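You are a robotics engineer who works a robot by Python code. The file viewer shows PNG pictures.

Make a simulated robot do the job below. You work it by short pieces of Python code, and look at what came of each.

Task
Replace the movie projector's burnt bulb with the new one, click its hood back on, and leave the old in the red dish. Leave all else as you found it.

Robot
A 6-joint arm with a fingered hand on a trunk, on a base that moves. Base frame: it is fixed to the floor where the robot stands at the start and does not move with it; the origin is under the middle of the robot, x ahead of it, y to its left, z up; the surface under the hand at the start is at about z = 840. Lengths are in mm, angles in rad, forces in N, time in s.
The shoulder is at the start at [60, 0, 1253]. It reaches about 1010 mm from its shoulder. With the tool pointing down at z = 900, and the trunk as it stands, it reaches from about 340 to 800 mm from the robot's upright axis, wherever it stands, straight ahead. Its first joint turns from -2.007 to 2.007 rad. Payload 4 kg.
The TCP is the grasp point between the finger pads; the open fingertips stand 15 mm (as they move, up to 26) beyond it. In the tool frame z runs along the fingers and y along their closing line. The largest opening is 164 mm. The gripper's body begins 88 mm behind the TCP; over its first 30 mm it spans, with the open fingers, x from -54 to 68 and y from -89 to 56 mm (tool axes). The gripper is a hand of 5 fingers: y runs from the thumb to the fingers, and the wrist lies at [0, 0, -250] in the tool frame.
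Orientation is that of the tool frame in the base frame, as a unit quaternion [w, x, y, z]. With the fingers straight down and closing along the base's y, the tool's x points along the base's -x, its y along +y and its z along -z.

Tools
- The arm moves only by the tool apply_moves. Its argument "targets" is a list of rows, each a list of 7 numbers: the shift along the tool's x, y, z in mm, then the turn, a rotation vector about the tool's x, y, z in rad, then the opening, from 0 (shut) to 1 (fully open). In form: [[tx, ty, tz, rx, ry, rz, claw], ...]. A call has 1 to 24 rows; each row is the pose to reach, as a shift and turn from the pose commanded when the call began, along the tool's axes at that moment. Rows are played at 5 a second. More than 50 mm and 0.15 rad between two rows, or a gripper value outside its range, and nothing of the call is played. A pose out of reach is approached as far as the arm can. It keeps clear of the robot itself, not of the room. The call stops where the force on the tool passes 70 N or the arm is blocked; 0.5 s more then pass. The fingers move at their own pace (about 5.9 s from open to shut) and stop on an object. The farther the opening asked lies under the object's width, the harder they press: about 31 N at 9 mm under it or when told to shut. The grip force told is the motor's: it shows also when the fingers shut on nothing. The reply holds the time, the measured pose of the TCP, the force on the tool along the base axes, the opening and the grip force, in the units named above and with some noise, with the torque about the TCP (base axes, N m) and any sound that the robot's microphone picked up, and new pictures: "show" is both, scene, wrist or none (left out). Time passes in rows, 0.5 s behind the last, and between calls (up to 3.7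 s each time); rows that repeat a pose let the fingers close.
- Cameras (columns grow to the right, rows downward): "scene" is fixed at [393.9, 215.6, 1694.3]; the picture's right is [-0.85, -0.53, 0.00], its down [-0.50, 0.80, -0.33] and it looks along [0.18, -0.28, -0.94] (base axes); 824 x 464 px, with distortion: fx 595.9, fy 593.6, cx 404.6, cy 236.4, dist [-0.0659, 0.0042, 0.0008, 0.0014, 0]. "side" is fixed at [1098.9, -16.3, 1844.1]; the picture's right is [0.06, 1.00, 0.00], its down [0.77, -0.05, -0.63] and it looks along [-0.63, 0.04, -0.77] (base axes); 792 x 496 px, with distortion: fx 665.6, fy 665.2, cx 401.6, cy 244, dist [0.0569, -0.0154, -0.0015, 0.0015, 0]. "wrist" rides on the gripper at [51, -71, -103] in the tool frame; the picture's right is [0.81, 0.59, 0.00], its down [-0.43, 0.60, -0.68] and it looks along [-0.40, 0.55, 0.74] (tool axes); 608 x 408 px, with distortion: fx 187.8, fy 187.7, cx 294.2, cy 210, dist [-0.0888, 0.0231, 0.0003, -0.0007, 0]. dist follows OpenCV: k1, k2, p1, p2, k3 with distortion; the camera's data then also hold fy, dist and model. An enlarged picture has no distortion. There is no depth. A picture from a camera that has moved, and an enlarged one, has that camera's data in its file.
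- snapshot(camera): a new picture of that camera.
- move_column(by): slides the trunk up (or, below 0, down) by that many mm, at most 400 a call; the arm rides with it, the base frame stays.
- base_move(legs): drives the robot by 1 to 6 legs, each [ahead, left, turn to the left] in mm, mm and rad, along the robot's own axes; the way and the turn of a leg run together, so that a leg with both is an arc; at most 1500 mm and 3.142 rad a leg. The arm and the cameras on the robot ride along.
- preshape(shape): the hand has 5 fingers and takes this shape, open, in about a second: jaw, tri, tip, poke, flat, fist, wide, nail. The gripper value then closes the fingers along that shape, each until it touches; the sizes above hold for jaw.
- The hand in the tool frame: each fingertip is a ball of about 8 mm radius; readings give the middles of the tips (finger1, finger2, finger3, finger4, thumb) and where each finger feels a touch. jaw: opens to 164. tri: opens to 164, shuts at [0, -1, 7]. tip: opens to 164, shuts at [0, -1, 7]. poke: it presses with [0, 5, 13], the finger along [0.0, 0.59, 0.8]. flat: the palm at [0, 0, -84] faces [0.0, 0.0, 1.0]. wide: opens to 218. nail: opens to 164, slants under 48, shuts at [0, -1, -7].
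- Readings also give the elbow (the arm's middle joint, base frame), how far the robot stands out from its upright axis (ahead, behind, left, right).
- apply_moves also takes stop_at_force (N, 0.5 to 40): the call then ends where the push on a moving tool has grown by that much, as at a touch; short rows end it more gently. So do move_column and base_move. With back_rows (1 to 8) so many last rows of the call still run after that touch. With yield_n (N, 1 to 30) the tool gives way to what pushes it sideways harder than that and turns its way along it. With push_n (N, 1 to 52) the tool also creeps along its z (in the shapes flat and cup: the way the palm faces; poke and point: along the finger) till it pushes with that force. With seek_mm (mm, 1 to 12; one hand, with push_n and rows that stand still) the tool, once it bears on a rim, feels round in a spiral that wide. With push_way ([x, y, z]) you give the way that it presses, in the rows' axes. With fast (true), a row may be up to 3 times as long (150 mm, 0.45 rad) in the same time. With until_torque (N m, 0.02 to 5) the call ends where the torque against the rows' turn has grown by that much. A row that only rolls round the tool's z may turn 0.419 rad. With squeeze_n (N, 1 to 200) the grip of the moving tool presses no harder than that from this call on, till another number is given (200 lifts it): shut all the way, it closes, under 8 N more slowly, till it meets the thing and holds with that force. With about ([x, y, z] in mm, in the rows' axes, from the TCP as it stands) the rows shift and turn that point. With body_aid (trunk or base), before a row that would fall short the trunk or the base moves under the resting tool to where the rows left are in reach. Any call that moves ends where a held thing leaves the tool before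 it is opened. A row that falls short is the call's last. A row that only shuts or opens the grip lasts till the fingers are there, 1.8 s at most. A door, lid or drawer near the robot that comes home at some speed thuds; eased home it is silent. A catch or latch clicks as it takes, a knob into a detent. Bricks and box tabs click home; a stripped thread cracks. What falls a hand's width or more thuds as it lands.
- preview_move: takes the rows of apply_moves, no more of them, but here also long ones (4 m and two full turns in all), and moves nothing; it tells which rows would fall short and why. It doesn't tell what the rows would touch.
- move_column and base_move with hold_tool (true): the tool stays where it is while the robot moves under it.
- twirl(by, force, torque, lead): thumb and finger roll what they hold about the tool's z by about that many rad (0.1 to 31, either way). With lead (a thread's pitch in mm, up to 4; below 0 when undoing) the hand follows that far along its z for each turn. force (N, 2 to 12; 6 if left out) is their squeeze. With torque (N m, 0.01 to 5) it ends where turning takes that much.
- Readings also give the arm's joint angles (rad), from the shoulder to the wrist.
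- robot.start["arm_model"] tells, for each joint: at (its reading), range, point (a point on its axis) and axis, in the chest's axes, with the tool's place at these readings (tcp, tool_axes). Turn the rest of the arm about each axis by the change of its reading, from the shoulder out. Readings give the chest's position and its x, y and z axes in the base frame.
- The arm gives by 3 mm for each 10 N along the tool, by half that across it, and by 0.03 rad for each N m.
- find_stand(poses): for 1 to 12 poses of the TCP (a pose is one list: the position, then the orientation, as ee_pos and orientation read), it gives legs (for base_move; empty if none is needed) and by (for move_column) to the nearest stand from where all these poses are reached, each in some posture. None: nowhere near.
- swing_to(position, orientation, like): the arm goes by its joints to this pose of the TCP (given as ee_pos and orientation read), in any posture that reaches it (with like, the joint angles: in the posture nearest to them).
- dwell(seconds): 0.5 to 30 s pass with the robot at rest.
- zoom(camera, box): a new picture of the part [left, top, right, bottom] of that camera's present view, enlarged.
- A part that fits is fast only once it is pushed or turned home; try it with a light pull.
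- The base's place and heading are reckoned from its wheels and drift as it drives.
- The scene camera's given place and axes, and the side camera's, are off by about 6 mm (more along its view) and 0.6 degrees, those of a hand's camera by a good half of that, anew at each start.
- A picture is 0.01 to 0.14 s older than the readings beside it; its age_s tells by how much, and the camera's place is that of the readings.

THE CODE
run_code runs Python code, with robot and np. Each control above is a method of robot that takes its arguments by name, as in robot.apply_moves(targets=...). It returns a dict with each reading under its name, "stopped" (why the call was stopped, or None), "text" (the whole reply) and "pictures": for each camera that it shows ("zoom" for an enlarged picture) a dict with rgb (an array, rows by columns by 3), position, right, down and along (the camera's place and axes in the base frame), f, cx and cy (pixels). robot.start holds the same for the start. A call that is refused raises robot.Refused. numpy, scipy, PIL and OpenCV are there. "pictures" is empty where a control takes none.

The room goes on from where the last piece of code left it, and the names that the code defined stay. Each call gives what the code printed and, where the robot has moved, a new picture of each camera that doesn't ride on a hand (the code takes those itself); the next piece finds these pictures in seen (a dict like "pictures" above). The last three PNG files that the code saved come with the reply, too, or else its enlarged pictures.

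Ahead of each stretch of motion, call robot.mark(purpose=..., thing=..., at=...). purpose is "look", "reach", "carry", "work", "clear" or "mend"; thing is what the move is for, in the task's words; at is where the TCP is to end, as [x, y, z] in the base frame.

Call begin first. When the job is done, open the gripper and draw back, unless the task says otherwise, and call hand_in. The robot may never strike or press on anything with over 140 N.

Request:
begin()

```text
The code runs in /workdir/runs/start0.
time: 0.0
ee_pos: [504.7, -119.8, 1090.4]
orientation: [-0.001, 0.0, 1.0, 0.0]
ft_force: [-0.5, -0.2, -0.1]
moment: [0.05, 0.02, -0.03]
finger_gap: 164.0
finger_force: 0.0
shape: jaw
fingertips: [[85.3, -27.5, 6.8], [52.6, 73.1, 6.8], [-53.3, 72.4, 7.5], [-85.3, -27.6, 6.6], [-0.5, -90.3, 7.0]]
joint angles: [0.267, 0.274, 0.0, 2.028, 0.0, 0.84, -1.838]
elbow: [189.4, -31.6, 1580.1]
trunk travel left (down, up): [-781.0, 209.0]
robot x, y, heading: [0.9, -2.5, 0.007]
stands out: [602.0, 308.0, 308.0, 308.0]
chest position: [1.3, 0.6, 1252.7]
chest axes: [[1.0, 0.0, -0.0012], [0.0, 1.0, -0.0004], [0.0012, 0.0004, 1.0]]
at 0 s; pictures: scene, side
```

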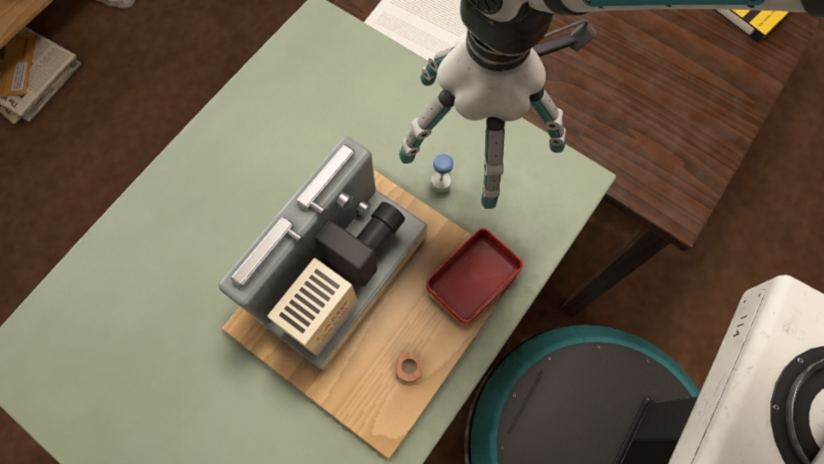

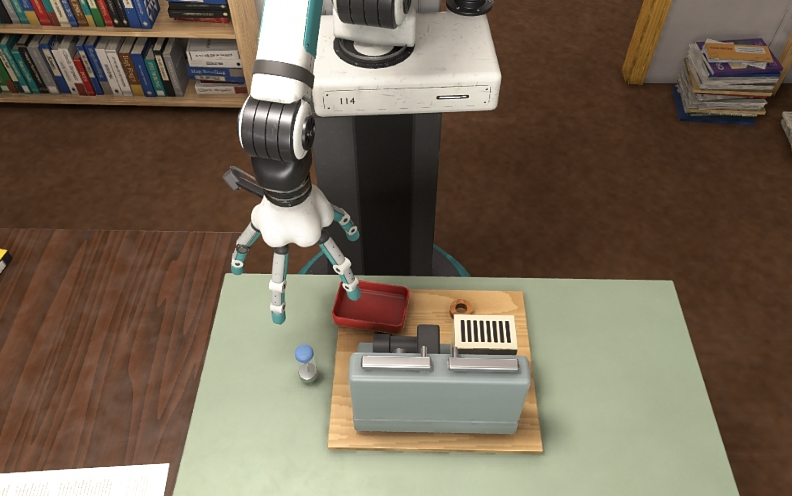

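```python
from PIL import Image
import json
print(robot.start.keys())
print({k:v for k,v in robot.start.items() if k not in ('pictures','text')})
def save(p,name):
    Image.fromarray(np.asarray(p['rgb']).astype(np.uint8)).save(name)
z1=robot.zoom(camera='scene',box=[230,200,430,380])
print(z1['pictures'].keys(), {k:v for k,v in z1['pictures']['zoom'].items() if k!='rgb'}, z1['pictures']['zoom']['rgb'].shape)
save(z1['pictures']['zoom'],'a.png')
z2=robot.zoom(camera='scene',box=[400,140,490,210]); save(z2['pictures']['zoom'],'b.png')
w=robot.snapshot(camera='wrist'); save(w['pictures']['wrist'],'c.png')
print({k:v for k,v in w['pictures']['wrist'].items() if k!='rgb'})
```

```text
dict_keys(['stopped', 'text', 'time', 'ee_pos', 'orientation', 'ft_force', 'moment', 'finger_gap', 'finger_force', 'shape', 'fingertips', 'joint angles', 'elbow', 'trunk travel left (down, up)', 'robot x, y, heading', 'stands out', 'chest position', 'chest axes', 'pictures', 'arm_model'])
{'stopped': None, 'time': 0.0, 'ee_pos': [504.7, -119.8, 1090.4], 'orientation': [-0.001, 0.0, 1.0, 0.0], 'ft_force': [-0.5, -0.2, -0.1], 'moment': [0.05, 0.02, -0.03], 'finger_gap': 164.0, 'finger_force': 0.0, 'shape': 'jaw', 'fingertips': [[85.3, -27.5, 6.8], [52.6, 73.1, 6.8], [-53.3, 72.4, 7.5], [-85.3, -27.6, 6.6], [-0.5, -90.3, 7.0]], 'joint angles': [0.267, 0.274, 0.0, 2.028, 0.0, 0.84, -1.838], 'elbow': [189.4, -31.6, 1580.1], 'trunk travel left (down, up)': [-781.0, 209.0], 'robot x, y, heading': [0.9, -2.5, 0.007], 'stands out': [602.0, 308.0, 308.0, 308.0], 'chest position': [1.3, 0.6, 1252.7], 'chest axes': [[1.0, 0.0, -0.0012], [0.0, 1.0, -0.0004], [0.0012, 0.0004, 1.0]], 'arm_model': {'at': [0.26634, 0.27437, 0.0, 2.02807, -0.00017, 0.83933, -1.83713], 'range': [[-1.95477, 1.95477], [-0.31416, 2.70526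], [0.0, 0.0], [0.03491, 2.56563], [-2.86234, 2.86234], [-1.41372, 1.41372], [-3.00197, 3.00197]], 'point': [[58.7, -0.5, -99.6], [58.5, -0.6, 0.4], [86.1, -8.1, 102.3], [186.5, -35.7, 329.6], [304.6, -67.9, 272.3], [502.1, -121.6, 88.8], [502.2, -121.6, 18.8]], 'axis': [[0.0012, 0.0004, -1.0], [0.2631, 0.9648, 0.0007], [0.0, 0.0, 0.0], [0.2631, 0.9648, 0.0007], [0.7187, -0.1955, -0.6672], [0.2631, 0.9648, 0.0007], [0.0011, 0.0004, -1.0]], 'slides': [False, False, False, False, False, False, False], 'tcp': [502.4, -121.5, -161.2], 'tool_axes': [[-1.0, -0.0001, -0.0011], [-0.0001, 1.0, 0.0004], [0.0011, 0.0004, -1.0]]}}
dict_keys(['zoom']) {'position': array([ 393.9,  215.6, 1694.3]), 'right': array([-0.8459, -0.5333,  0.    ]), 'down': array([-0.5028,  0.7976, -0.3331]), 'along': array([ 0.1776, -0.2818, -0.9429]), 'f': 1502.6, 'cx': 602.3, 'cy': 92.7, 'age_s': 0.107} (460, 824, 3)
{'position': array([ 453.4, -191.5, 1194.4]), 'right': array([-0.8088,  0.5882,  0.0012]), 'down': array([0.4336, 0.5948, 0.6769]), 'along': array([ 0.3974,  0.5479, -0.7361]), 'f': 187.8, 'cx': 294.2, 'cy': 210.0, 'fy': 187.7, 'dist': array([-0.0888,  0.0231,  0.0003, -0.0007,  0.    ]), 'model': 'radial', 'age_s': 0.107}
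at 0 s; pictures: a.png, b.png, c.png
```

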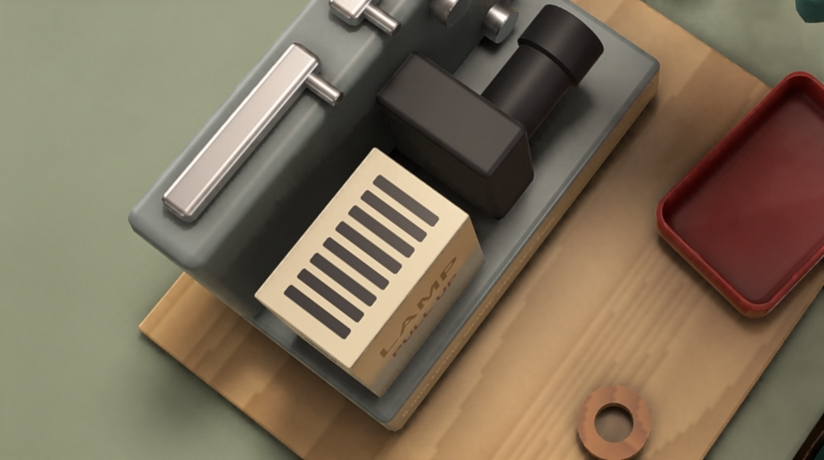

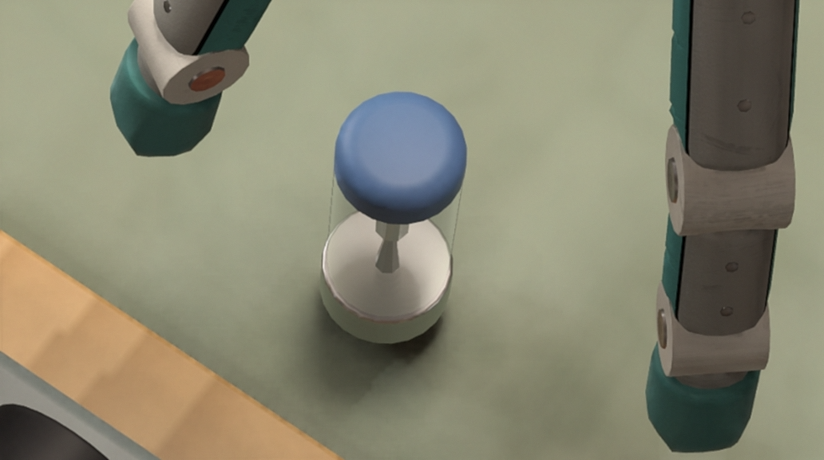

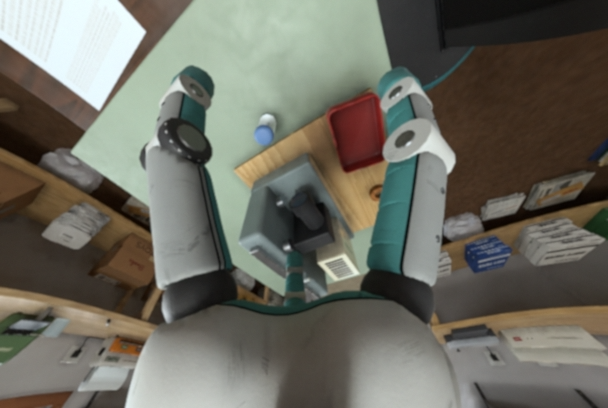

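```python
Z={}
def zm(cam,box,name):
    r=robot.zoom(camera=cam,box=box); p=r['pictures']['zoom']; Z[name]=p; save(p,name+'.png'); return p
zm('scene',[305,280,395,370],'a')
zm('side',[270,335,350,395],'b')
zm('side',[420,285,550,375],'c')
```

```text
at 0 s; pictures: a.png, b.png, c.png
```

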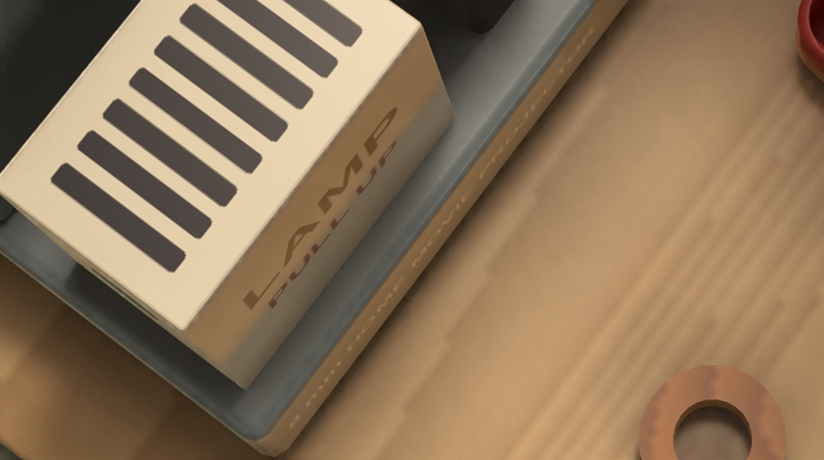

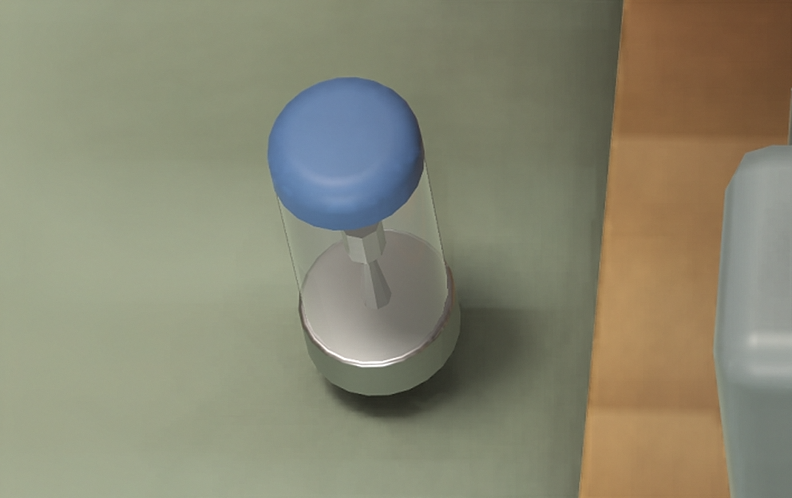

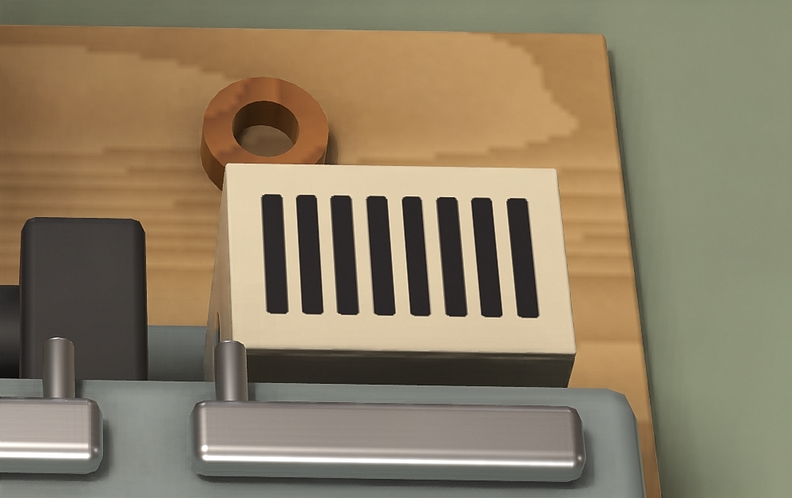

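```python
import cv2
def ray(p,u,v):
    if p.get('dist') is not None:
        K=np.array([[p['f'],0,p['cx']],[0,p.get('fy',p['f']),p['cy']],[0,0,1]])
        x,y=cv2.undistortPointsIter(np.array([[[u,v]]],float),K,np.array(p['dist'],float),None,None,(3,100,1e-9))[0,0]
    else:
        x=(u-p['cx'])/p['f']; y=(v-p['cy'])/p.get('fy',p['f'])
    d=np.array(p['right'])*x+np.array(p['down'])*y+np.array(p['along'])
    return np.array(p['position'],float),d/np.linalg.norm(d)
def onz(p,u,v,z):
    o,d=ray(p,u,v); return o+d*(z-o[2])/d[2]
def tri(*obs):
    A=np.zeros((3,3));b=np.zeros(3);rs=[]
    for p,u,v in obs:
        o,d=ray(p,u,v);M=np.eye(3)-np.outer(d,d);A+=M;b+=M@o;rs.append((o,M))
    X=np.linalg.solve(A,b)
    return X.round(1),[round(float(np.linalg.norm(M@(X-o))),1) for o,M in rs]
def proj(p,X):
    X=np.atleast_2d(np.array(X,float))-np.array(p['position'])
    c=np.stack([X@np.array(p['right']),X@np.array(p['down']),X@np.array(p['along'])],1)
    K=np.array([[p['f'],0,p['cx']],[0,p.get('fy',p['f']),p['cy']],[0,0,1]])
    d=np.array(p['dist'],float) if p.get('dist') is not None else np.zeros(5)
    return cv2.projectPoints(c,np.zeros(3),np.zeros(3),K,d)[0][:,0]
S1=z1['pictures']['zoom'];S2=z2['pictures']['zoom'];C=Z['c'];B=Z['b'];A_=Z['a']
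print('hood top corners')
print(tri((S1,375,148),(C,233,348)))
print(tri((S1,468,214),(C,226,164)))
print(tri((S1,351,368),(C,556,169)))
print(tri((S1,255,295),(C,576,354)))
print('bulb top',tri((S2,401,148),(B,345,140)))
print('bulb collar top',tri((S2,386,264),(B,374,297)))
print('ring',tri((S1,613,423),(C,266,128)))
print('pin',tri((S1,337,98),(C,231,344)))
zm('scene',[340,160,540,340],'d')
zm('side',[315,275,555,460],'e')
zm('scene',[370,335,450,400],'f')
```

```text
hood top corners
(array([604.2,  91.7, 996.2]), [1.7, 1.7])
(array([547.3,  95.7, 997.6]), [2.2, 2.2])
(array([552.9, 185.7, 994.8]), [2.6, 2.6])
(array([610.9, 181.5, 994.8]), [2.2, 2.2])
bulb top (array([ 553. , -138.6,  922.6]), [2.0, 2.0])
bulb collar top (array([ 553. , -139.5,  861. ]), [1.7, 1.7])
ring (array([445. , 127.8, 860.4]), [2.9, 2.9])
pin (array([ 623. ,   87.1, 1030.4]), [1.5, 1.5])
at 0 s; pictures: d.png, e.png, f.png
```

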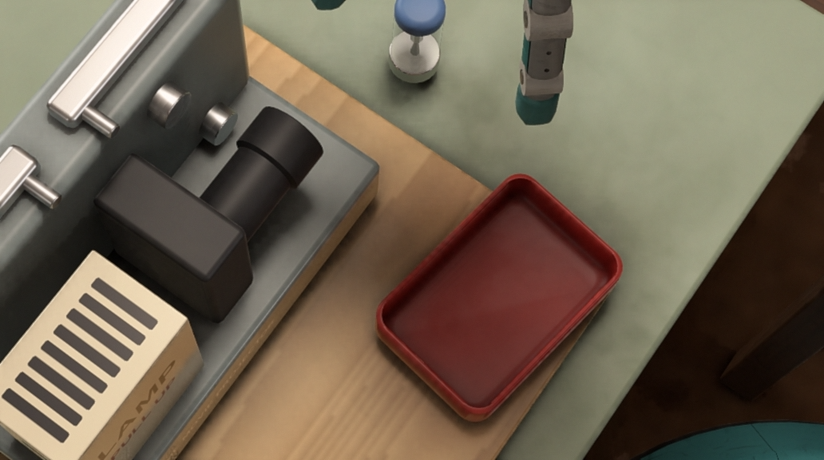

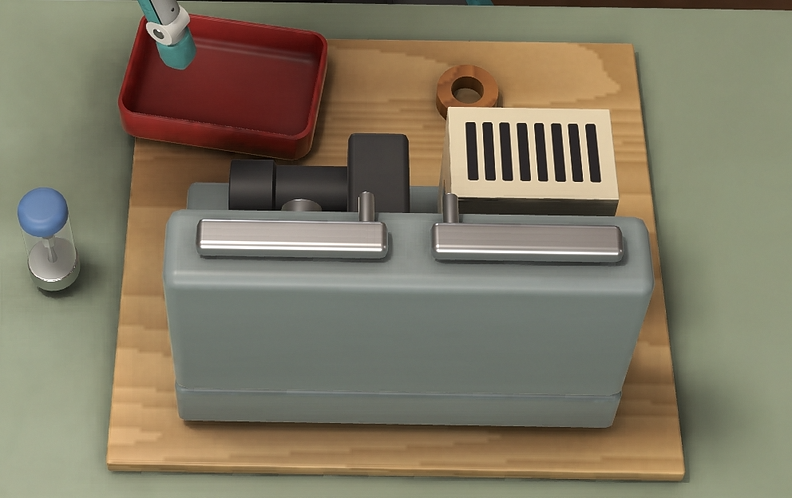

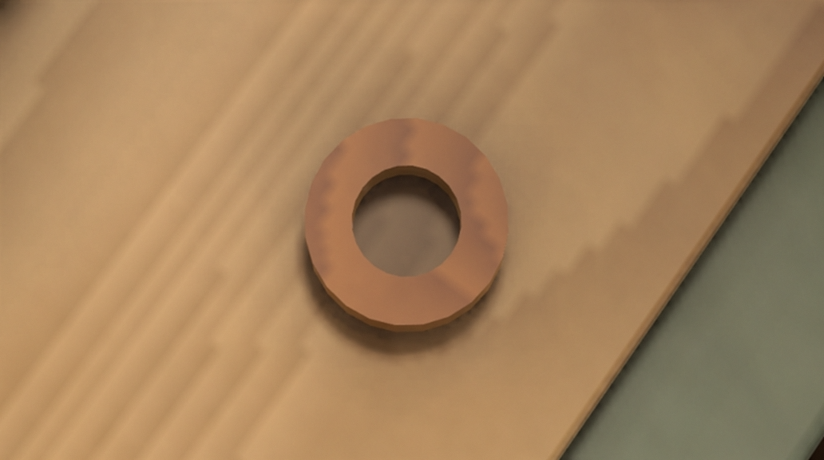

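```python
from scipy.spatial.transform import Rotation as Rot
from PIL import ImageDraw
def Rq(q): return Rot.from_quat([q[1],q[2],q[3],q[0]]).as_matrix()
def tipsW(r): return np.array(r['ee_pos'])+np.array(r['fingertips'])@Rq(r['orientation']).T
T=tipsW(robot.start);print(T.round(1))
def overlay(p,pts,name,rad=None,scale=1,col='red'):
    im=Image.fromarray(np.asarray(p['rgb']).astype(np.uint8))
    if scale!=1: im=im.resize((im.width*scale,im.height*scale),Image.BICUBIC)
    d=ImageDraw.Draw(im)
    for X,(u,v) in zip(np.atleast_2d(pts),proj(p,pts)):
        u=(u+.5)*scale-.5;v=(v+.5)*scale-.5
        r=3 if rad is None else scale*rad*p['f']/np.dot(np.array(X)-p['position'],p['along'])
        d.ellipse([u-r,v-r,u+r,v+r],outline=col);d.point([u,v],fill=col)
    im.save(name)
g=zm('scene',[385,45,585,215],'g');overlay(g,T,'g.png',8,2)
h=zm('side',[220,215,375,330],'h');overlay(h,T,'h.png',8,2)
```

```text
[[ 419.4 -147.3 1083.8]
 [ 452.1  -46.7 1083.7]
 [ 558.   -47.4 1082.8]
 [ 590.  -147.4 1083.6]
 [ 505.2 -210.1 1083.4]]
at 0 s; pictures: g.png, h.png
```

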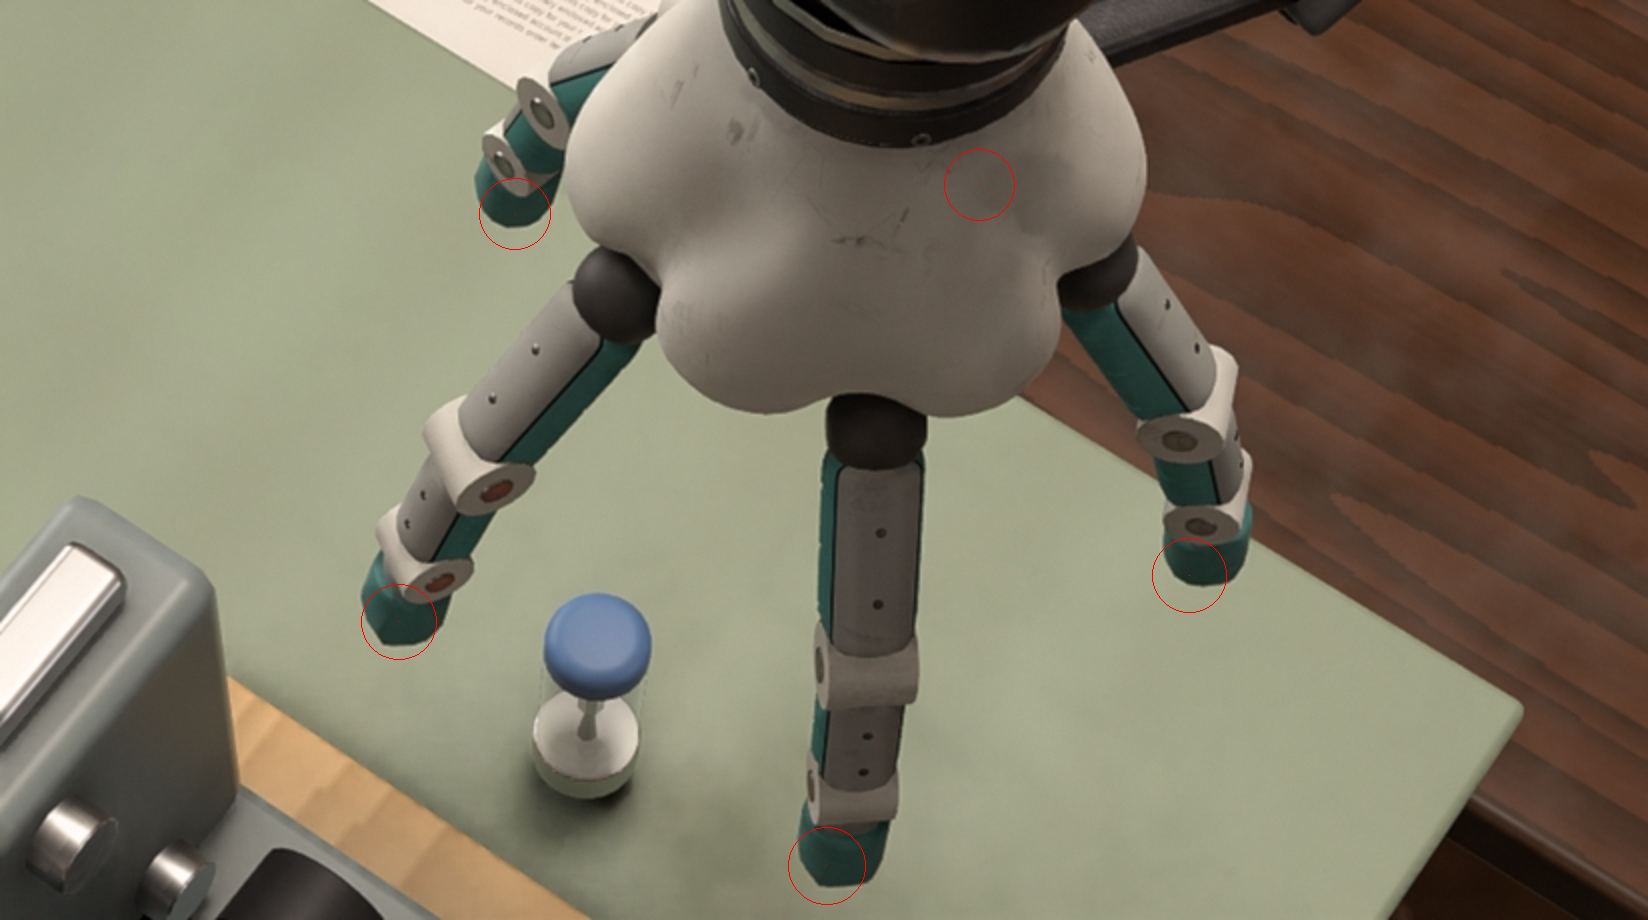

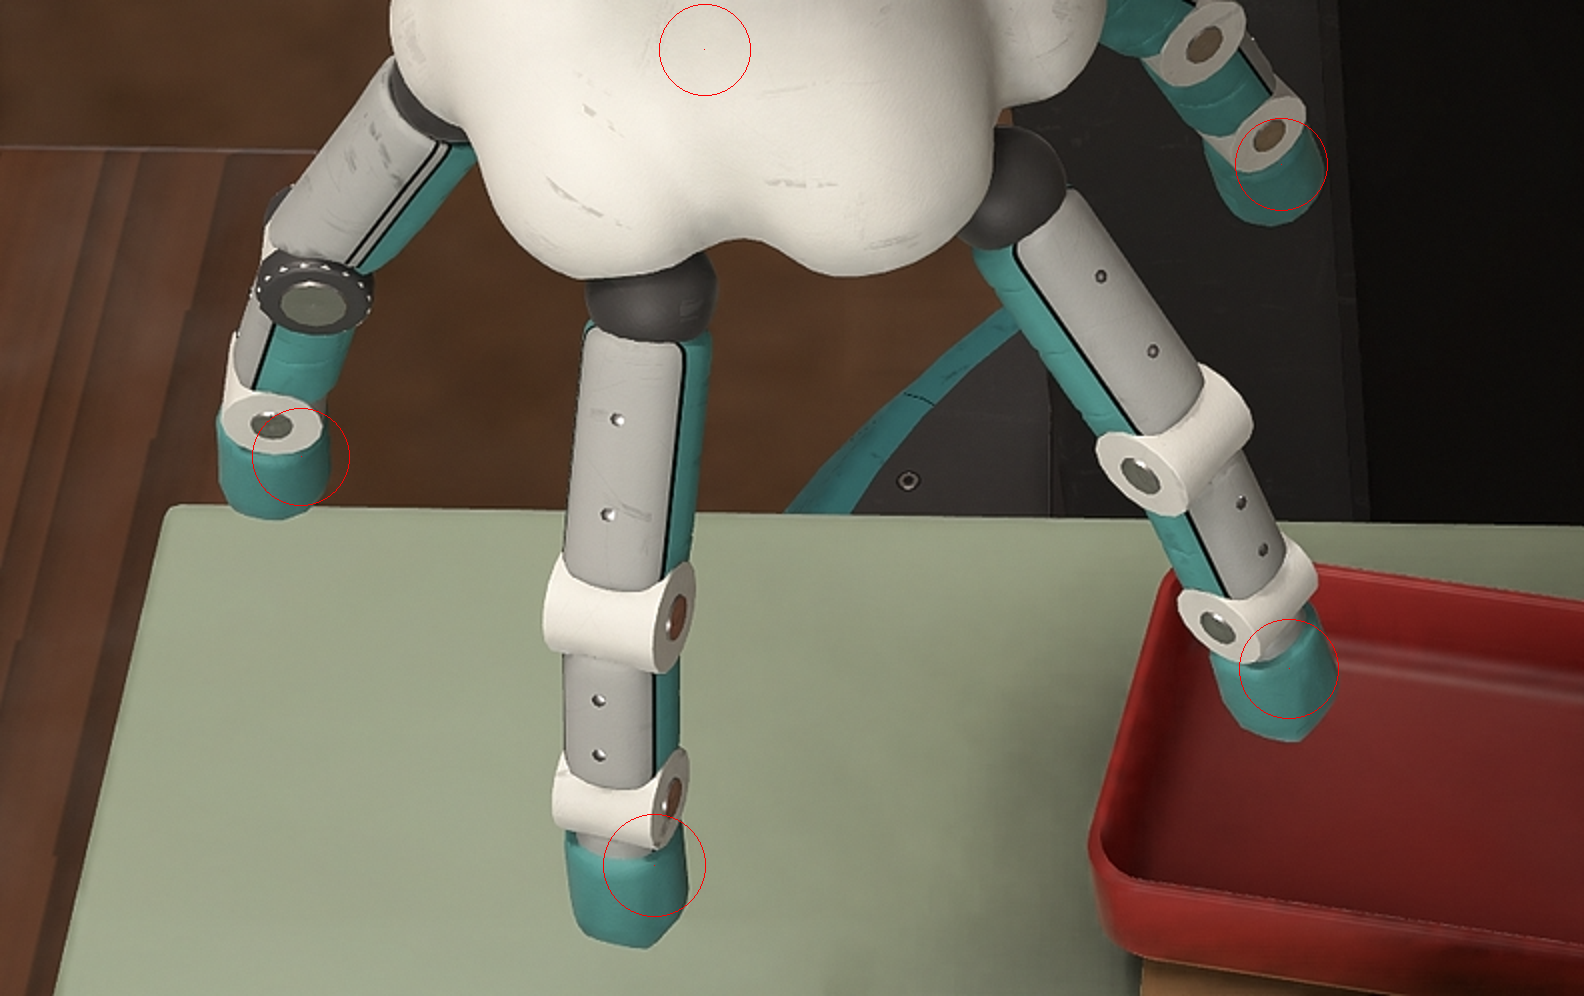

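```python
zm('wrist',[225,90,405,210],'w1')
zm('wrist',[230,180,380,300],'w2')
zm('scene',[210,125,440,385],'s3')
```

```text
at 0 s; pictures: w1.png, w2.png, s3.png
```

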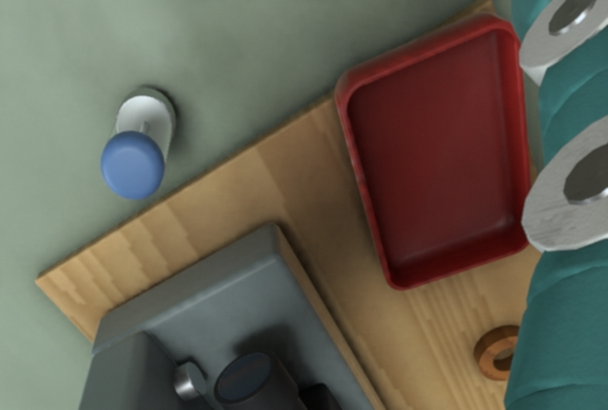

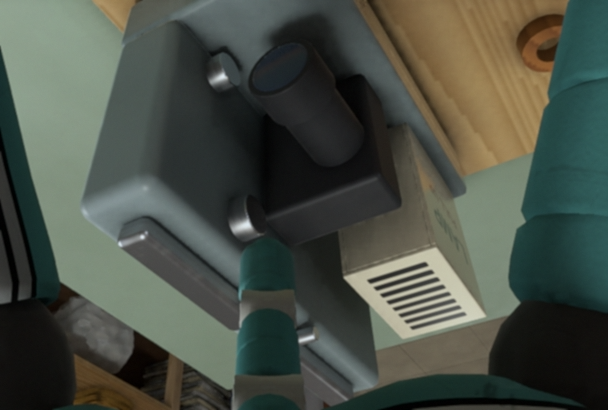

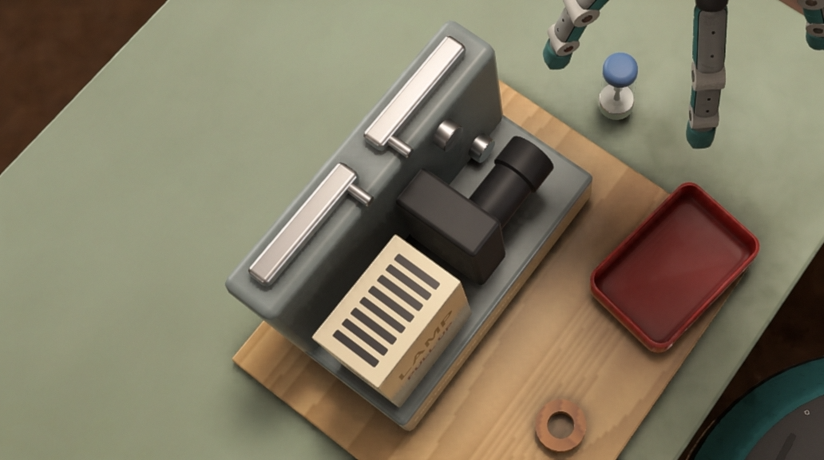

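```python
from scipy.optimize import least_squares
def camid(p):
    o=np.array(p['position'])
    if np.linalg.norm(o-[393.9,215.6,1694.3])<1: return 0
    if np.linalg.norm(o-[1098.9,-16.3,1844.1])<1: return 1
    return 2
CAL=np.zeros((3,6))
def cor(p,cal=None):
    if p.get('cor'): return p
    c=(CAL if cal is None else cal)[camid(p)]
    R=np.stack([p['right'],p['down'],p['along']],1)
    R2=R@Rot.from_rotvec(c[3:]).as_matrix()
    q=dict(p);q['position']=np.array(p['position'])+R@c[:3];q['right'],q['down'],q['along']=R2.T;q['cor']=True
    return q
W1,W2,S3,D,E,F,G,H=[Z[k] for k in ['w1','w2','s3','d','e','f','g','h']]
sc0=robot.start['pictures']['scene'];sd0=robot.start['pictures']['side']
PT={
 'h_a':[(S1,375,148),(C,233,349),(W2,343,277)],
 'h_b':[(S1,468,214),(C,226,164),(W2,436,246)],
 'h_c':[(S1,351,368),(C,556,169),(W2,486,316)],
 'h_d':[(S1,255,295),(C,576,354),(W2,402,338)],
 'bulbtop':[(S2,401,148),(B,345,140),(W1,132,168)],
 'collar':[(S2,386,264),(B,374,297),(W1,143.5,122)],
 'ring':[(F,407,221),(C,266,128),(W2,546,45)],
 'pin':[(S1,337,98),(C,231,344)],
 'board_fr':[(E,107,463),(W1,36,280)],
 'board_fl':[(E,684,475),(S1,138,327)],
 'board_nl':[(C,604,35),(sc0,388,458)],
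 'table_nr':[(G,1526/2,708/2),(H,170/2,505/2)],
 'h_b0':[(S1,484,260),(W2,408,126)],
 'base_nr':[(D,379,166),(W1,275,229)],
}
KN=[(G,516/2,195/2,T[3]),(G,403/2,610/2,T[2]),(G,839/2,850/2,T[1]),(G,1204/2,550/2,T[0]),
    (H,273/2,472/2,T[4]),(H,628/2,897/2,T[3]),(H,1281/2,692/2,T[2]),(H,1270/2,180/2,T[1])]
def perp(p,u,v,X,cal):
    q=cor(p,cal);o,d=ray(q,u,v);e=(X-o)-d*np.dot(X-o,d);return e
def BA(verbose=True):
    global CAL,PX
    names=list(PT);x0=np.concatenate([CAL.ravel()]+[tri(*PT[n])[0] for n in names])
    def res(x):
        cal=x[:18].reshape(3,6);r=[]
        for i,s in enumerate([1,1,.55]):
            r+=list(cal[i,:3]/(np.array([3.5,3.5,6])*s))+list(cal[i,3:]/(0.0065*s))
        for i,n in enumerate(names):
            X=x[18+3*i:21+3*i]
            for p,u,v in PT[n]: r+=list(perp(p,u,v,X,cal)/0.6)
        for k in KN:
            p,u,v,X=k[:4]; r+=list(perp(p,u,v,X,cal)/(k[4] if len(k)>4 else 1.2))
        return np.array(r)
    s=least_squares(res,x0,loss='soft_l1',f_scale=2,x_scale='jac');CAL=s.x[:18].reshape(3,6)
    PX={n:s.x[18+3*i:21+3*i] for i,n in enumerate(names)}
    if verbose:
        print(CAL.round(4))
        for n in names: print(n,PX[n].round(1),[round(float(np.linalg.norm(perp(*o,PX[n],CAL))),1) for o in PT[n]])
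        print([perp(*k[:4],CAL).round(1).tolist() for k in KN])
np.set_printoptions(suppress=True)
BA()
```

```text
[[-3.514  -2.2696  4.717  -0.0066  0.0014  0.0143]
 [ 1.7108 -5.8641 12.9639 -0.0037 -0.0008  0.0014]
 [-1.2025  2.2118 -3.7334 -0.0004  0.0042 -0.001 ]]
h_a [ 603.7   92.9 1002.4] [0.5, 0.4, 0.4]
h_b [ 547.1   97.2 1002.2] [0.4, 0.1, 0.3]
h_c [ 554.1  185.6 1002.4] [0.6, 0.4, 0.4]
h_d [ 611.   181.  1002.3] [0.4, 0.2, 0.2]
bulbtop [ 550.3 -134.4  924.2] [0.3, 0.2, 0.1]
collar [ 550.4 -135.4  862.8] [0.4, 0.3, 0.3]
ring [446.6 129.4 863.3] [0.3, 1.5, 2.4]
pin [ 621.8   88.1 1035.7] [0.0, 0.0]
board_fr [ 675.8 -102.   852. ] [0.5, 0.5]
board_fl [703.  222.6 850.2] [0.0, 0.0]
board_nl [408.2 246.5 851.5] [0.4, 0.4]
table_nr [ 322.2 -296.6  837.8] [0.4, 0.4]
h_b0 [546.5  97.7 908.5] [0.2, 0.2]
base_nr [525.  -53.9 884.5] [2.8, 2.6]
[[0.3, -0.0, 0.1], [0.0, -0.6, 0.3], [0.2, -0.4, 0.2], [0.8, 0.2, -0.1], [0.5, 0.5, -0.5], [-0.7, 1.0, 0.3], [-0.2, -0.5, 0.2], [-0.4, 0.1, 0.4]]
at 0 s; pictures: none, as the robot has not moved
```

```python
del PT['base_nr']; PT['ring']=PT['ring'][:2]
BA()
HC=np.mean([PX[k] for k in ['h_a','h_b','h_c','h_d']],0)
e=(PX['h_c']-PX['h_b'])+(PX['h_d']-PX['h_a']); yaw=-np.arctan2(e[0],e[1]); print(HC,np.degrees(yaw))
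e=PX['board_fl']-PX['board_fr'];print(np.degrees(-np.arctan2(e[0],e[1])))
U=np.array([np.cos(yaw),np.sin(yaw),0]);V=np.array([-np.sin(yaw),np.cos(yaw),0])
def loc(X): X=np.array(X);return np.array([(X-HC)@U,(X-HC)@V,X[2]]).round(1)
def glo(u,v,z): X=HC+U*u+V*v;X[2]=z;return X
def ctri(*obs): return tri(*[(cor(p),u,v) for p,u,v in obs])
def cz(p,u,v,z): return onz(cor(p),u,v,z)
for z in (1010,1020,1030): print('wall top front edge',loc(cz(C,400,385,z)),'wrist far edge',loc(cz(W2,378,380,z)), 'scene', loc(cz(S1,200,268,z)))
for z in (880,890,900,910): print('wall foot',loc(cz(D,247,83,z)),loc(cz(W2,178,22,z)),'base corner',loc(cz(D,379,166,z)),loc(cz(W1,275,229,z)),'hood foot',loc(cz(S1,378,396,z)),loc(cz(S1,484,260,z)))
print('gate',loc(ctri((S1,524,128),(C,26,220),(W2,379,176))[0]),loc(ctri((S1,487,173),(C,143,222),(W2,398,203))[0]))
print('pin',loc(PX['pin']))
print('dish',ctri((D,519,176),(E,122,106),(W1,341,87)),ctri((D,380,325),(E,305,138),(W1,394,287)),ctri((D,477,415),(E,324,37)))
for uv in [(519,172),(626,264),(477,420),(373,325)]: print(cz(D,*uv,878).round(1))
```

```text
[[-2.2861 -0.8275  4.1111 -0.0047 -0.0003  0.013 ]
 [ 0.4784 -0.7854 12.0753  0.002   0.0005  0.0001]
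 [ 0.1007  2.1246 -2.6958 -0.0019  0.0013 -0.0036]]
h_a [ 603.5   93.1 1002.6] [0.3, 0.3, 0.3]
h_b [ 546.8   97.4 1002.3] [0.5, 0.4, 0.4]
h_c [ 553.7  185.8 1002.4] [0.5, 0.2, 0.4]
h_d [ 610.6  181.3 1002.3] [0.2, 0.2, 0.2]
bulbtop [ 550.4 -133.9  925.6] [0.4, 0.2, 0.4]
collar [ 550.5 -134.8  864.8] [0.5, 0.3, 0.3]
ring [446.1 130.  868.1] [0.0, 0.0]
pin [ 621.7   88.3 1035.9] [0.1, 0.1]
board_fr [ 675.6 -101.3  853.4] [0.4, 0.4]
board_fl [702.5 222.9 851.8] [0.0, 0.0]
board_nl [408.  246.4 854.7] [0.2, 0.2]
table_nr [ 323.3 -295.1  841.5] [0.2, 0.2]
h_b0 [546.6  97.8 908.6] [0.1, 0.1]
[[0.0, 0.0, -0.0], [-0.0, -0.6, 0.3], [0.3, -0.4, 0.2], [0.7, 0.4, -0.2], [0.4, 0.5, -0.5], [-0.9, 0.9, 0.5], [-0.2, -0.6, 0.2], [-0.1, 0.1, 0.1]]
[ 578.64678623  139.41079176 1002.39068898] -4.542806887931564
-4.747812075381751
wall top front edge [  42.9   -2.7 1010. ] wrist far edge [  62.7   78.4 1010. ] scene [  54.7   49.7 1010. ]
wall top front edge [  48.7   -4.  1020. ] wrist far edge [  54.1   56.2 1020. ] scene [  51.2   49.8 1020. ]
wall top front edge [  54.5   -5.4 1030. ] wrist far edge [  45.5   33.9 1030. ] scene [  47.6   50.  1030. ]
wall foot [  58.2 -195.3  880. ] [  65.5 -175.2  880. ] base corner [ -34.  -198.4  880. ] [ -39.6 -194.4  880. ] hood foot [-22.   44.2 880. ] [-22.7 -47.9 880. ]
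wall foot [  55.2 -192.1  890. ] [  60.3 -180.4  890. ] base corner [ -35.9 -195.2  890. ] [ -41.4 -199.   890. ] hood foot [-24.1  44.4 890. ] [-24.7 -46.5 890. ]
wall foot [  52.2 -188.9  900. ] [  55.2 -185.6  900. ] base corner [ -37.8 -192.   900. ] [ -43.3 -203.6  900. ] hood foot [-26.1  44.6 900. ] [-26.7 -45.2 900. ]
wall foot [  49.1 -185.8  910. ] [  50.  -190.8  910. ] base corner [ -39.7 -188.8  910. ] [ -45.1 -208.2  910. ] hood foot [-28.1  44.8 910. ] [-28.8 -43.8 910. ]
gate [-20.2 -97.6 986.8] [-19.5 -67.8 985.6]
pin [  47.   -47.5 1035.9]
dish (array([457. , -92.4, 882.7]), [1.3, 2.3, 2.6]) (array([483.2,  23.3, 878.5]), [2.5, 0.8, 2.6]) (array([410. ,  40.1, 883.2]), [0.6, 0.6])
[459.1 -95.  878. ]
[381.2 -78.3 878. ]
[408.9  41.9 878. ]
[484.1  25.9 878. ]
at 0 s; pictures: none, as the robot has not moved
```

```python
P0=np.array(robot.start['ee_pos']);R0=Rq(robot.start['orientation'])
def fingerplane(p,u,v,ang,P,R):
    o,d=ray(cor(p),u,v);o=R.T@(o-P);d=R.T@d
    e=np.array([np.cos(ang),np.sin(ang),0]);n=np.array([-e[1],e[0],0])
    return o,d,e,n
def fp(p,u,v,ang,off=0,P=P0,R=R0):
    o,d,e,n=fingerplane(p,u,v,np.radians(ang),P,R)
    t=(off*np.sign(o@n)-o@n)/(d@n);X=o+t*d;return round(X@e,1),round(X[2],1)
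for nm,(a,b) in {'f3 mid':((G,497/2,490/2),None)}.items(): pass
print('thumb: distal joint',fp(H,272/2,425/2,-90,10),'mid',fp(H,313/2,303/2,-90,11),'tip',fp(H,273/2,472/2,-90),'base',fp(H,455/2,80/2,-90))
print('f3 side: distal',fp(H,1217/2,627/2,126,10),'mid',fp(H,1138/2,475/2,126,11),'base',fp(H,1003/2,187/2,126))
print('f3 scene: distal',fp(G,440/2,582/2,126,10),'mid',fp(G,497/2,490/2,126,11),'base',fp(G,622/2,293/2,126))
print('f1 scene: distal',fp(G,1201/2,527/2,-18,10),'mid',fp(G,1180/2,440/2,-18,11),'base',fp(G,1090/2,262/2,-18))
print('reel arm',loc(ctri((S1,298,46),(C,200,462))[0]),loc(ctri((S1,315,60),(C,200,405))[0]),loc(ctri((S1,186,212),(C,578,411))[0]),loc(ctri((S1,165,197),(C,582,468))[0]))
zm('scene',[215,255,305,345],'i')
zm('wrist',[290,235,365,300],'j')
```

```text
thumb: distal joint (np.float64(85.4), np.float64(-18.4)) mid (np.float64(73.1), np.float64(-49.7)) tip (np.float64(90.9), np.float64(6.6)) base (np.float64(45.8), np.float64(-87.7))
f3 side: distal (np.float64(86.9), np.float64(-18.6)) mid (np.float64(75.4), np.float64(-50.6)) base (np.float64(46.2), np.float64(-88.6))
f3 scene: distal (np.float64(86.4), np.float64(-20.4)) mid (np.float64(75.0), np.float64(-52.3)) base (np.float64(46.0), np.float64(-88.5))
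f1 scene: distal (np.float64(85.1), np.float64(-19.4)) mid (np.float64(73.5), np.float64(-51.7)) base (np.float64(46.5), np.float64(-87.9))
reel arm [  79.   -56.5 1034. ] [  66.1  -55.7 1038.7] [  66.3   35.6 1039.5] [  80.1   35.6 1035.9]
at 0 s; pictures: i.png, j.png
```

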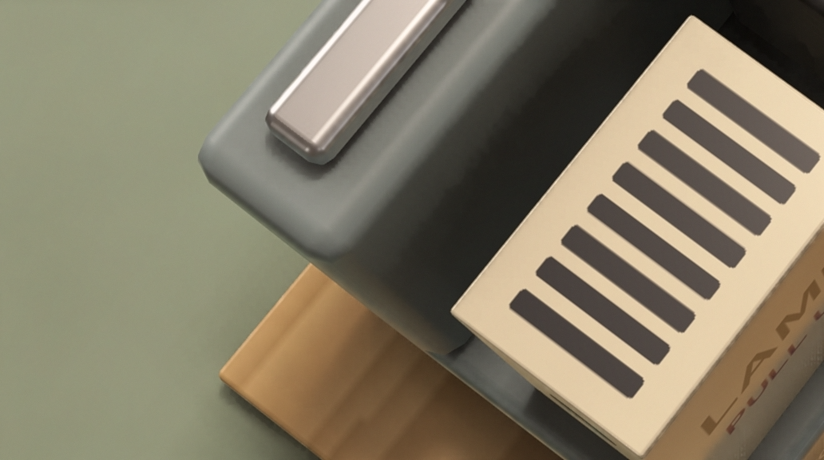

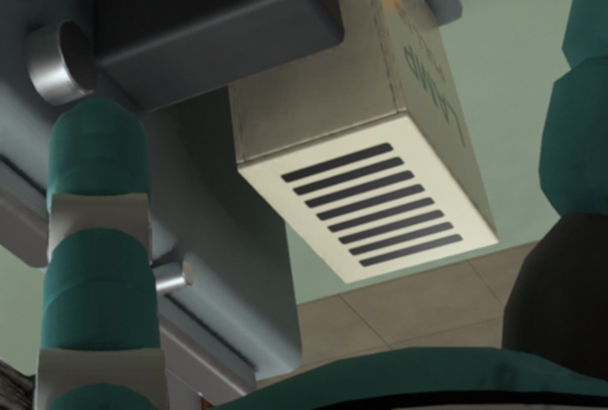

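```python
I,J=Z['i'],Z['j']
print('wall corner',loc(ctri((I,333,258),(J,300,368))[0]), 'wall foot',[loc(cz(I,452,354,z)) for z in (900,908)])
print('gate',loc(ctri((S1,489,176),(C,146,224),(J,343,38))[0]), [loc(cz(J,142,110,z)) for z in (984,988)],[loc(cz(C,147,300,z)) for z in (980,986)])
print('hood',[loc(cz(J,*uv,1002.4)) for uv in [(238,169),(406,112),(499,242),(352,283)]])
AM=robot.start['arm_model']
def fk(q,ch=None):
    ch=np.array(last['chest position']) if ch is None else ch
    R=np.eye(3);t=np.zeros(3)
    for i in range(7):
        a=np.array(AM['axis'][i]);
        if not a.any(): continue
        p=np.array(AM['point'][i]);Ri=Rot.from_rotvec(a/np.linalg.norm(a)*(q[i]-AM['at'][i])).as_matrix()
        t=t+R@(p-Ri@p);R=R@Ri
    return R@np.array(AM['tcp'])+t+ch,R@np.array(AM['tool_axes']).T
def ik(P,R,q0,ch=None):
    def f(q):
        p,r=fk(q,ch);return np.r_[p-P,200*Rot.from_matrix(r@R.T).as_rotvec(),0.01*(q-q0)]
    return least_squares(f,q0).x
last=robot.start
def Rz(a): return Rot.from_rotvec([0,0,a]).as_matrix()
RD=np.diag([-1.,1,-1])
RB=Rot.from_rotvec(V*np.radians(-30)).as_matrix()@Rz(yaw)@RD
print(RB.round(3))
Pg=glo(0,5.8,979)-RB[:,2]*16.5;print(Pg)
q=np.array(last['joint angles'])
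for P,R in [(Pg+[0,0,70],RB),(Pg,RB),(Pg+[0,0,100],RB),(Pg+[0,180,100],RB),(Pg+[0,180,-69],RB),(glo(0,0,990),Rz(yaw-np.pi/2)@RD)]:
    q=ik(P,R,q);print(q.round(2))
```

```text
wall corner [  52.    51.3 1025. ] wall foot [array([ 52.7,  50.7, 900. ]), array([ 50.3,  50.8, 908. ])]
gate [-20.4 -66.8 985.3] [array([ 51. , -64.5, 984. ]), array([ 48.2, -69.7, 988. ])] [array([  0.5, -65. , 980. ]), array([  4.1, -65.4, 986. ])]
hood [array([  28.1,  -44.2, 1002.4]), array([ -28.9,  -46.4, 1002.4]), array([ -28.3,   44.3, 1002.4]), array([  26.7,   45.9, 1002.4])]
[[-0.863  0.079  0.498]
 [ 0.069  0.997 -0.04 ]
 [-0.5    0.    -0.866]]
[570.8820867  145.8460028  993.28941916]
[-0.38  0.3  -0.    2.19 -0.93  0.28 -0.25]
[-0.38  0.47 -0.    2.19 -1.55  0.23  0.38]
[-0.38  0.24 -0.    2.18 -0.75  0.33 -0.44]
[-0.72  0.45 -0.    1.87 -0.73  0.57 -0.2 ]
[-0.72  0.79 -0.    1.83 -1.24  0.39  0.37]
[-0.26  0.63 -0.    1.78 -0.    0.73  0.34]
at 0 s; pictures: none, as the robot has not moved
```

```python
robot.mark(purpose='reach',thing="projector's hood",at=[573,146,1000])
last=robot.preshape(shape='tri');print(last['text'])
zm('side',[200,185,400,330],'k')
```

```text
time: 0.9
ee_pos: [505.1, -119.8, 1090.6]
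orientation: [-0.001, 0.0, 1.0, -0.001]
ft_force: [-0.4, 0.6, 0.5]
moment: [-0.03, -0.05, -0.05]
finger_gap: 164.0
finger_force: 0.0
shape: tri
fingertips: [[111.3, -35.7, -9.1], [52.6, 73.1, 6.8], [-53.3, 72.4, 7.5], [-110.9, -36.3, -8.8], [-0.5, -90.3, 7.0]]
joint angles: [0.265, 0.276, 0.0, 2.026, -0.002, 0.841, -1.836]
elbow: [188.1, -36.9, 1581.7]
trunk travel left (down, up): [-781.0, 209.0]
robot x, y, heading: [0.9, -2.5, 0.007]
stands out: [630.0, 308.0, 308.0, 308.0]
chest position: [1.3, 0.6, 1252.7]
chest axes: [[1.0, 0.0, -0.0012], [0.0, 1.0, -0.0004], [0.0012, 0.0004, 1.0]]
at 1 s; pictures: scene, side, k.png
```

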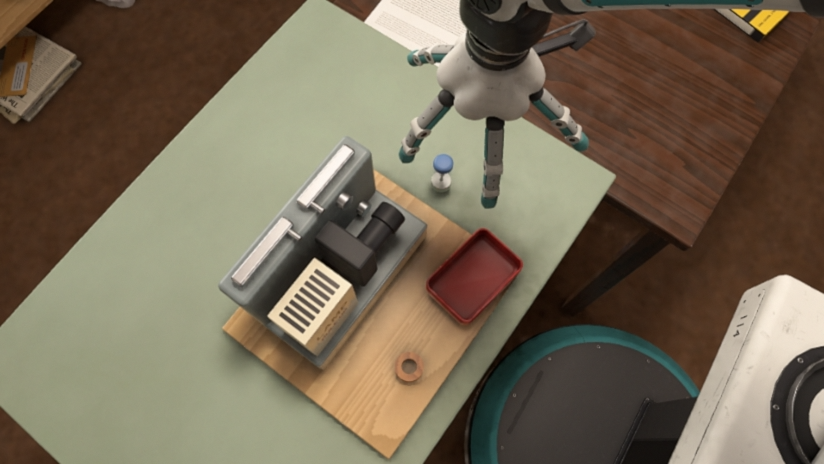

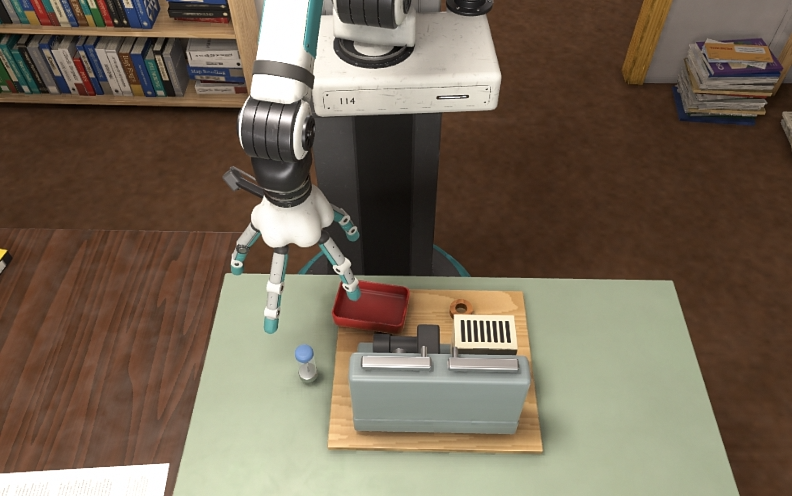

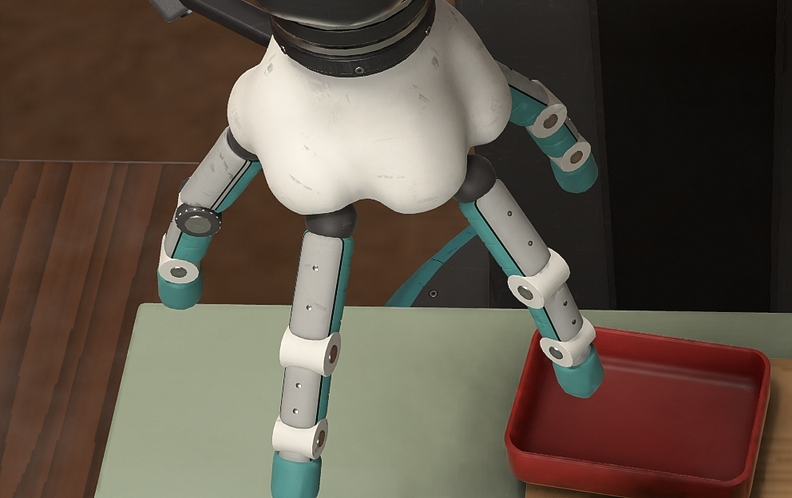

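```python
from scipy.spatial.transform import Slerp
CP=np.array([504.9,-119.8,1090.5]);CR=Rq([-0.001,0,1,-0.0005]);CG=1.0
def rows_for(poses):
    return [list(CR.T@(np.array(P)-CP))+list(Rot.from_matrix(CR.T@R).as_rotvec())+[float(np.clip(g,0,1))] for P,R,g in poses]
def brief(r):
    print('\n'.join(l for l in r['text'].split('\n') if not l.startswith(('elbow','trunk','robot x','stands','chest','shape'))))
def play(poses,quiet=False,**kw):
    global CP,CR,CG,last
    rows=[[float(x) for x in r] for r in rows_for(poses)]
    r=robot.apply_moves(targets=rows,**kw);last=r
    CG=poses[-1][2]
    if r['stopped'] or any(k in kw for k in ('push_n','yield_n')):
        CP=np.array(r['ee_pos']);CR=Rq(r['orientation'])
    else: CP=np.array(poses[-1][0],float);CR=poses[-1][1]
    if not quiet: brief(r);print('stopped:',r['stopped'],'cmd',CP.round(1),'loc',loc(r['ee_pos']))
    return r
def ease(n,a=0.25):
    t=np.linspace(0,1,2001);v=np.minimum(1,np.minimum(t,1-t)/a+0.15);s=np.r_[0,np.cumsum(v[1:])];s/=s[-1]
    return np.interp(np.arange(1,n+1)/n,t,s)
def path(pts,R=None,g=None,n=12,rad=30,rs=(0,1),gs=(0,1),a=0.25):
    R=CR if R is None else R; g=CG if g is None else g
    pts=[CP]+[np.array(p,float) for p in pts];out=[pts[0]]
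    for i in range(1,len(pts)-1):
        p0,p1,p2=pts[i-1:i+2];l0=np.linalg.norm(p1-p0);l1=np.linalg.norm(p2-p1)
        r_=rad[i-1] if isinstance(rad,(list,tuple)) else rad
        A=p1+(p0-p1)*min(r_/l0,.5);Bq=p1+(p2-p1)*min(r_/l1,.5)
        for t in np.linspace(0,1,12): out.append((1-t)**2*A+2*t*(1-t)*p1+t*t*Bq)
    out.append(pts[-1]);out=np.array(out);L=np.r_[0,np.cumsum(np.linalg.norm(np.diff(out,axis=0),axis=1)+1e-9)]
    sl=Slerp([0,1],Rot.from_matrix([CR,R]));res=[]
    for s in ease(n,a):
        P=np.array([np.interp(s*L[-1],L,out[:,k]) for k in range(3)])
        res.append((P,sl(float(np.clip((s-rs[0])/(rs[1]-rs[0]),0,1))).as_matrix(),CG+(g-CG)*float(np.clip((s-gs[0])/(gs[1]-gs[0]),0,1))))
    return res
RB=Rot.from_rotvec(U*np.radians(-4)).as_matrix()@Rot.from_rotvec(V*np.radians(-30)).as_matrix()@Rz(yaw)@RD
def tips3(r,z=16.3): return np.array([[.588*r,.809*r,z],[-.588*r,.809*r,z],[0,-r,z],[111,-36,-9],[-111,-36,-9]])
Pg=glo(0,6,981)-RB[:,2]*16.5
for r_ in (62,58): print([loc(Pg+RB@t).tolist() for t in tips3(r_)])
ps=path([[Pg[0]-10,Pg[1]-20,1085],Pg+[0,0,55]],RB,108/164,n=13,rad=60,rs=(0,.95),gs=(0,.9))
print(robot.preview_move(targets=[[float(x) for x in r] for r in rows_for(ps)])['text'])
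print(min(min((P+R@t)[2] for t in tips3(62)[:3]) for P,R,g in ps[:-2]))
```

```text
[[-31.7, 54.8, 959.5], [31.5, 57.3, 995.9], [-0.1, -55.8, 985.5], [-108.9, -32.2, 950.2], [83.4, -24.5, 1060.9]]
[[-29.6, 51.6, 960.9], [29.4, 54.0, 994.9], [-0.1, -51.8, 985.2], [-108.9, -32.2, 950.2], [83.4, -24.5, 1060.9]]
every row is in reach
fingertips at the last pose, as now bent (base frame): [[467.0, 115.0, 1006.0], [533.0, 220.0, 1014.0], [625.0, 216.0, 1067.0], [659.0, 107.0, 1117.0], [566.0, 56.0, 1052.0]]
1035.6231497901358
at 1 s; pictures: scene, side
```

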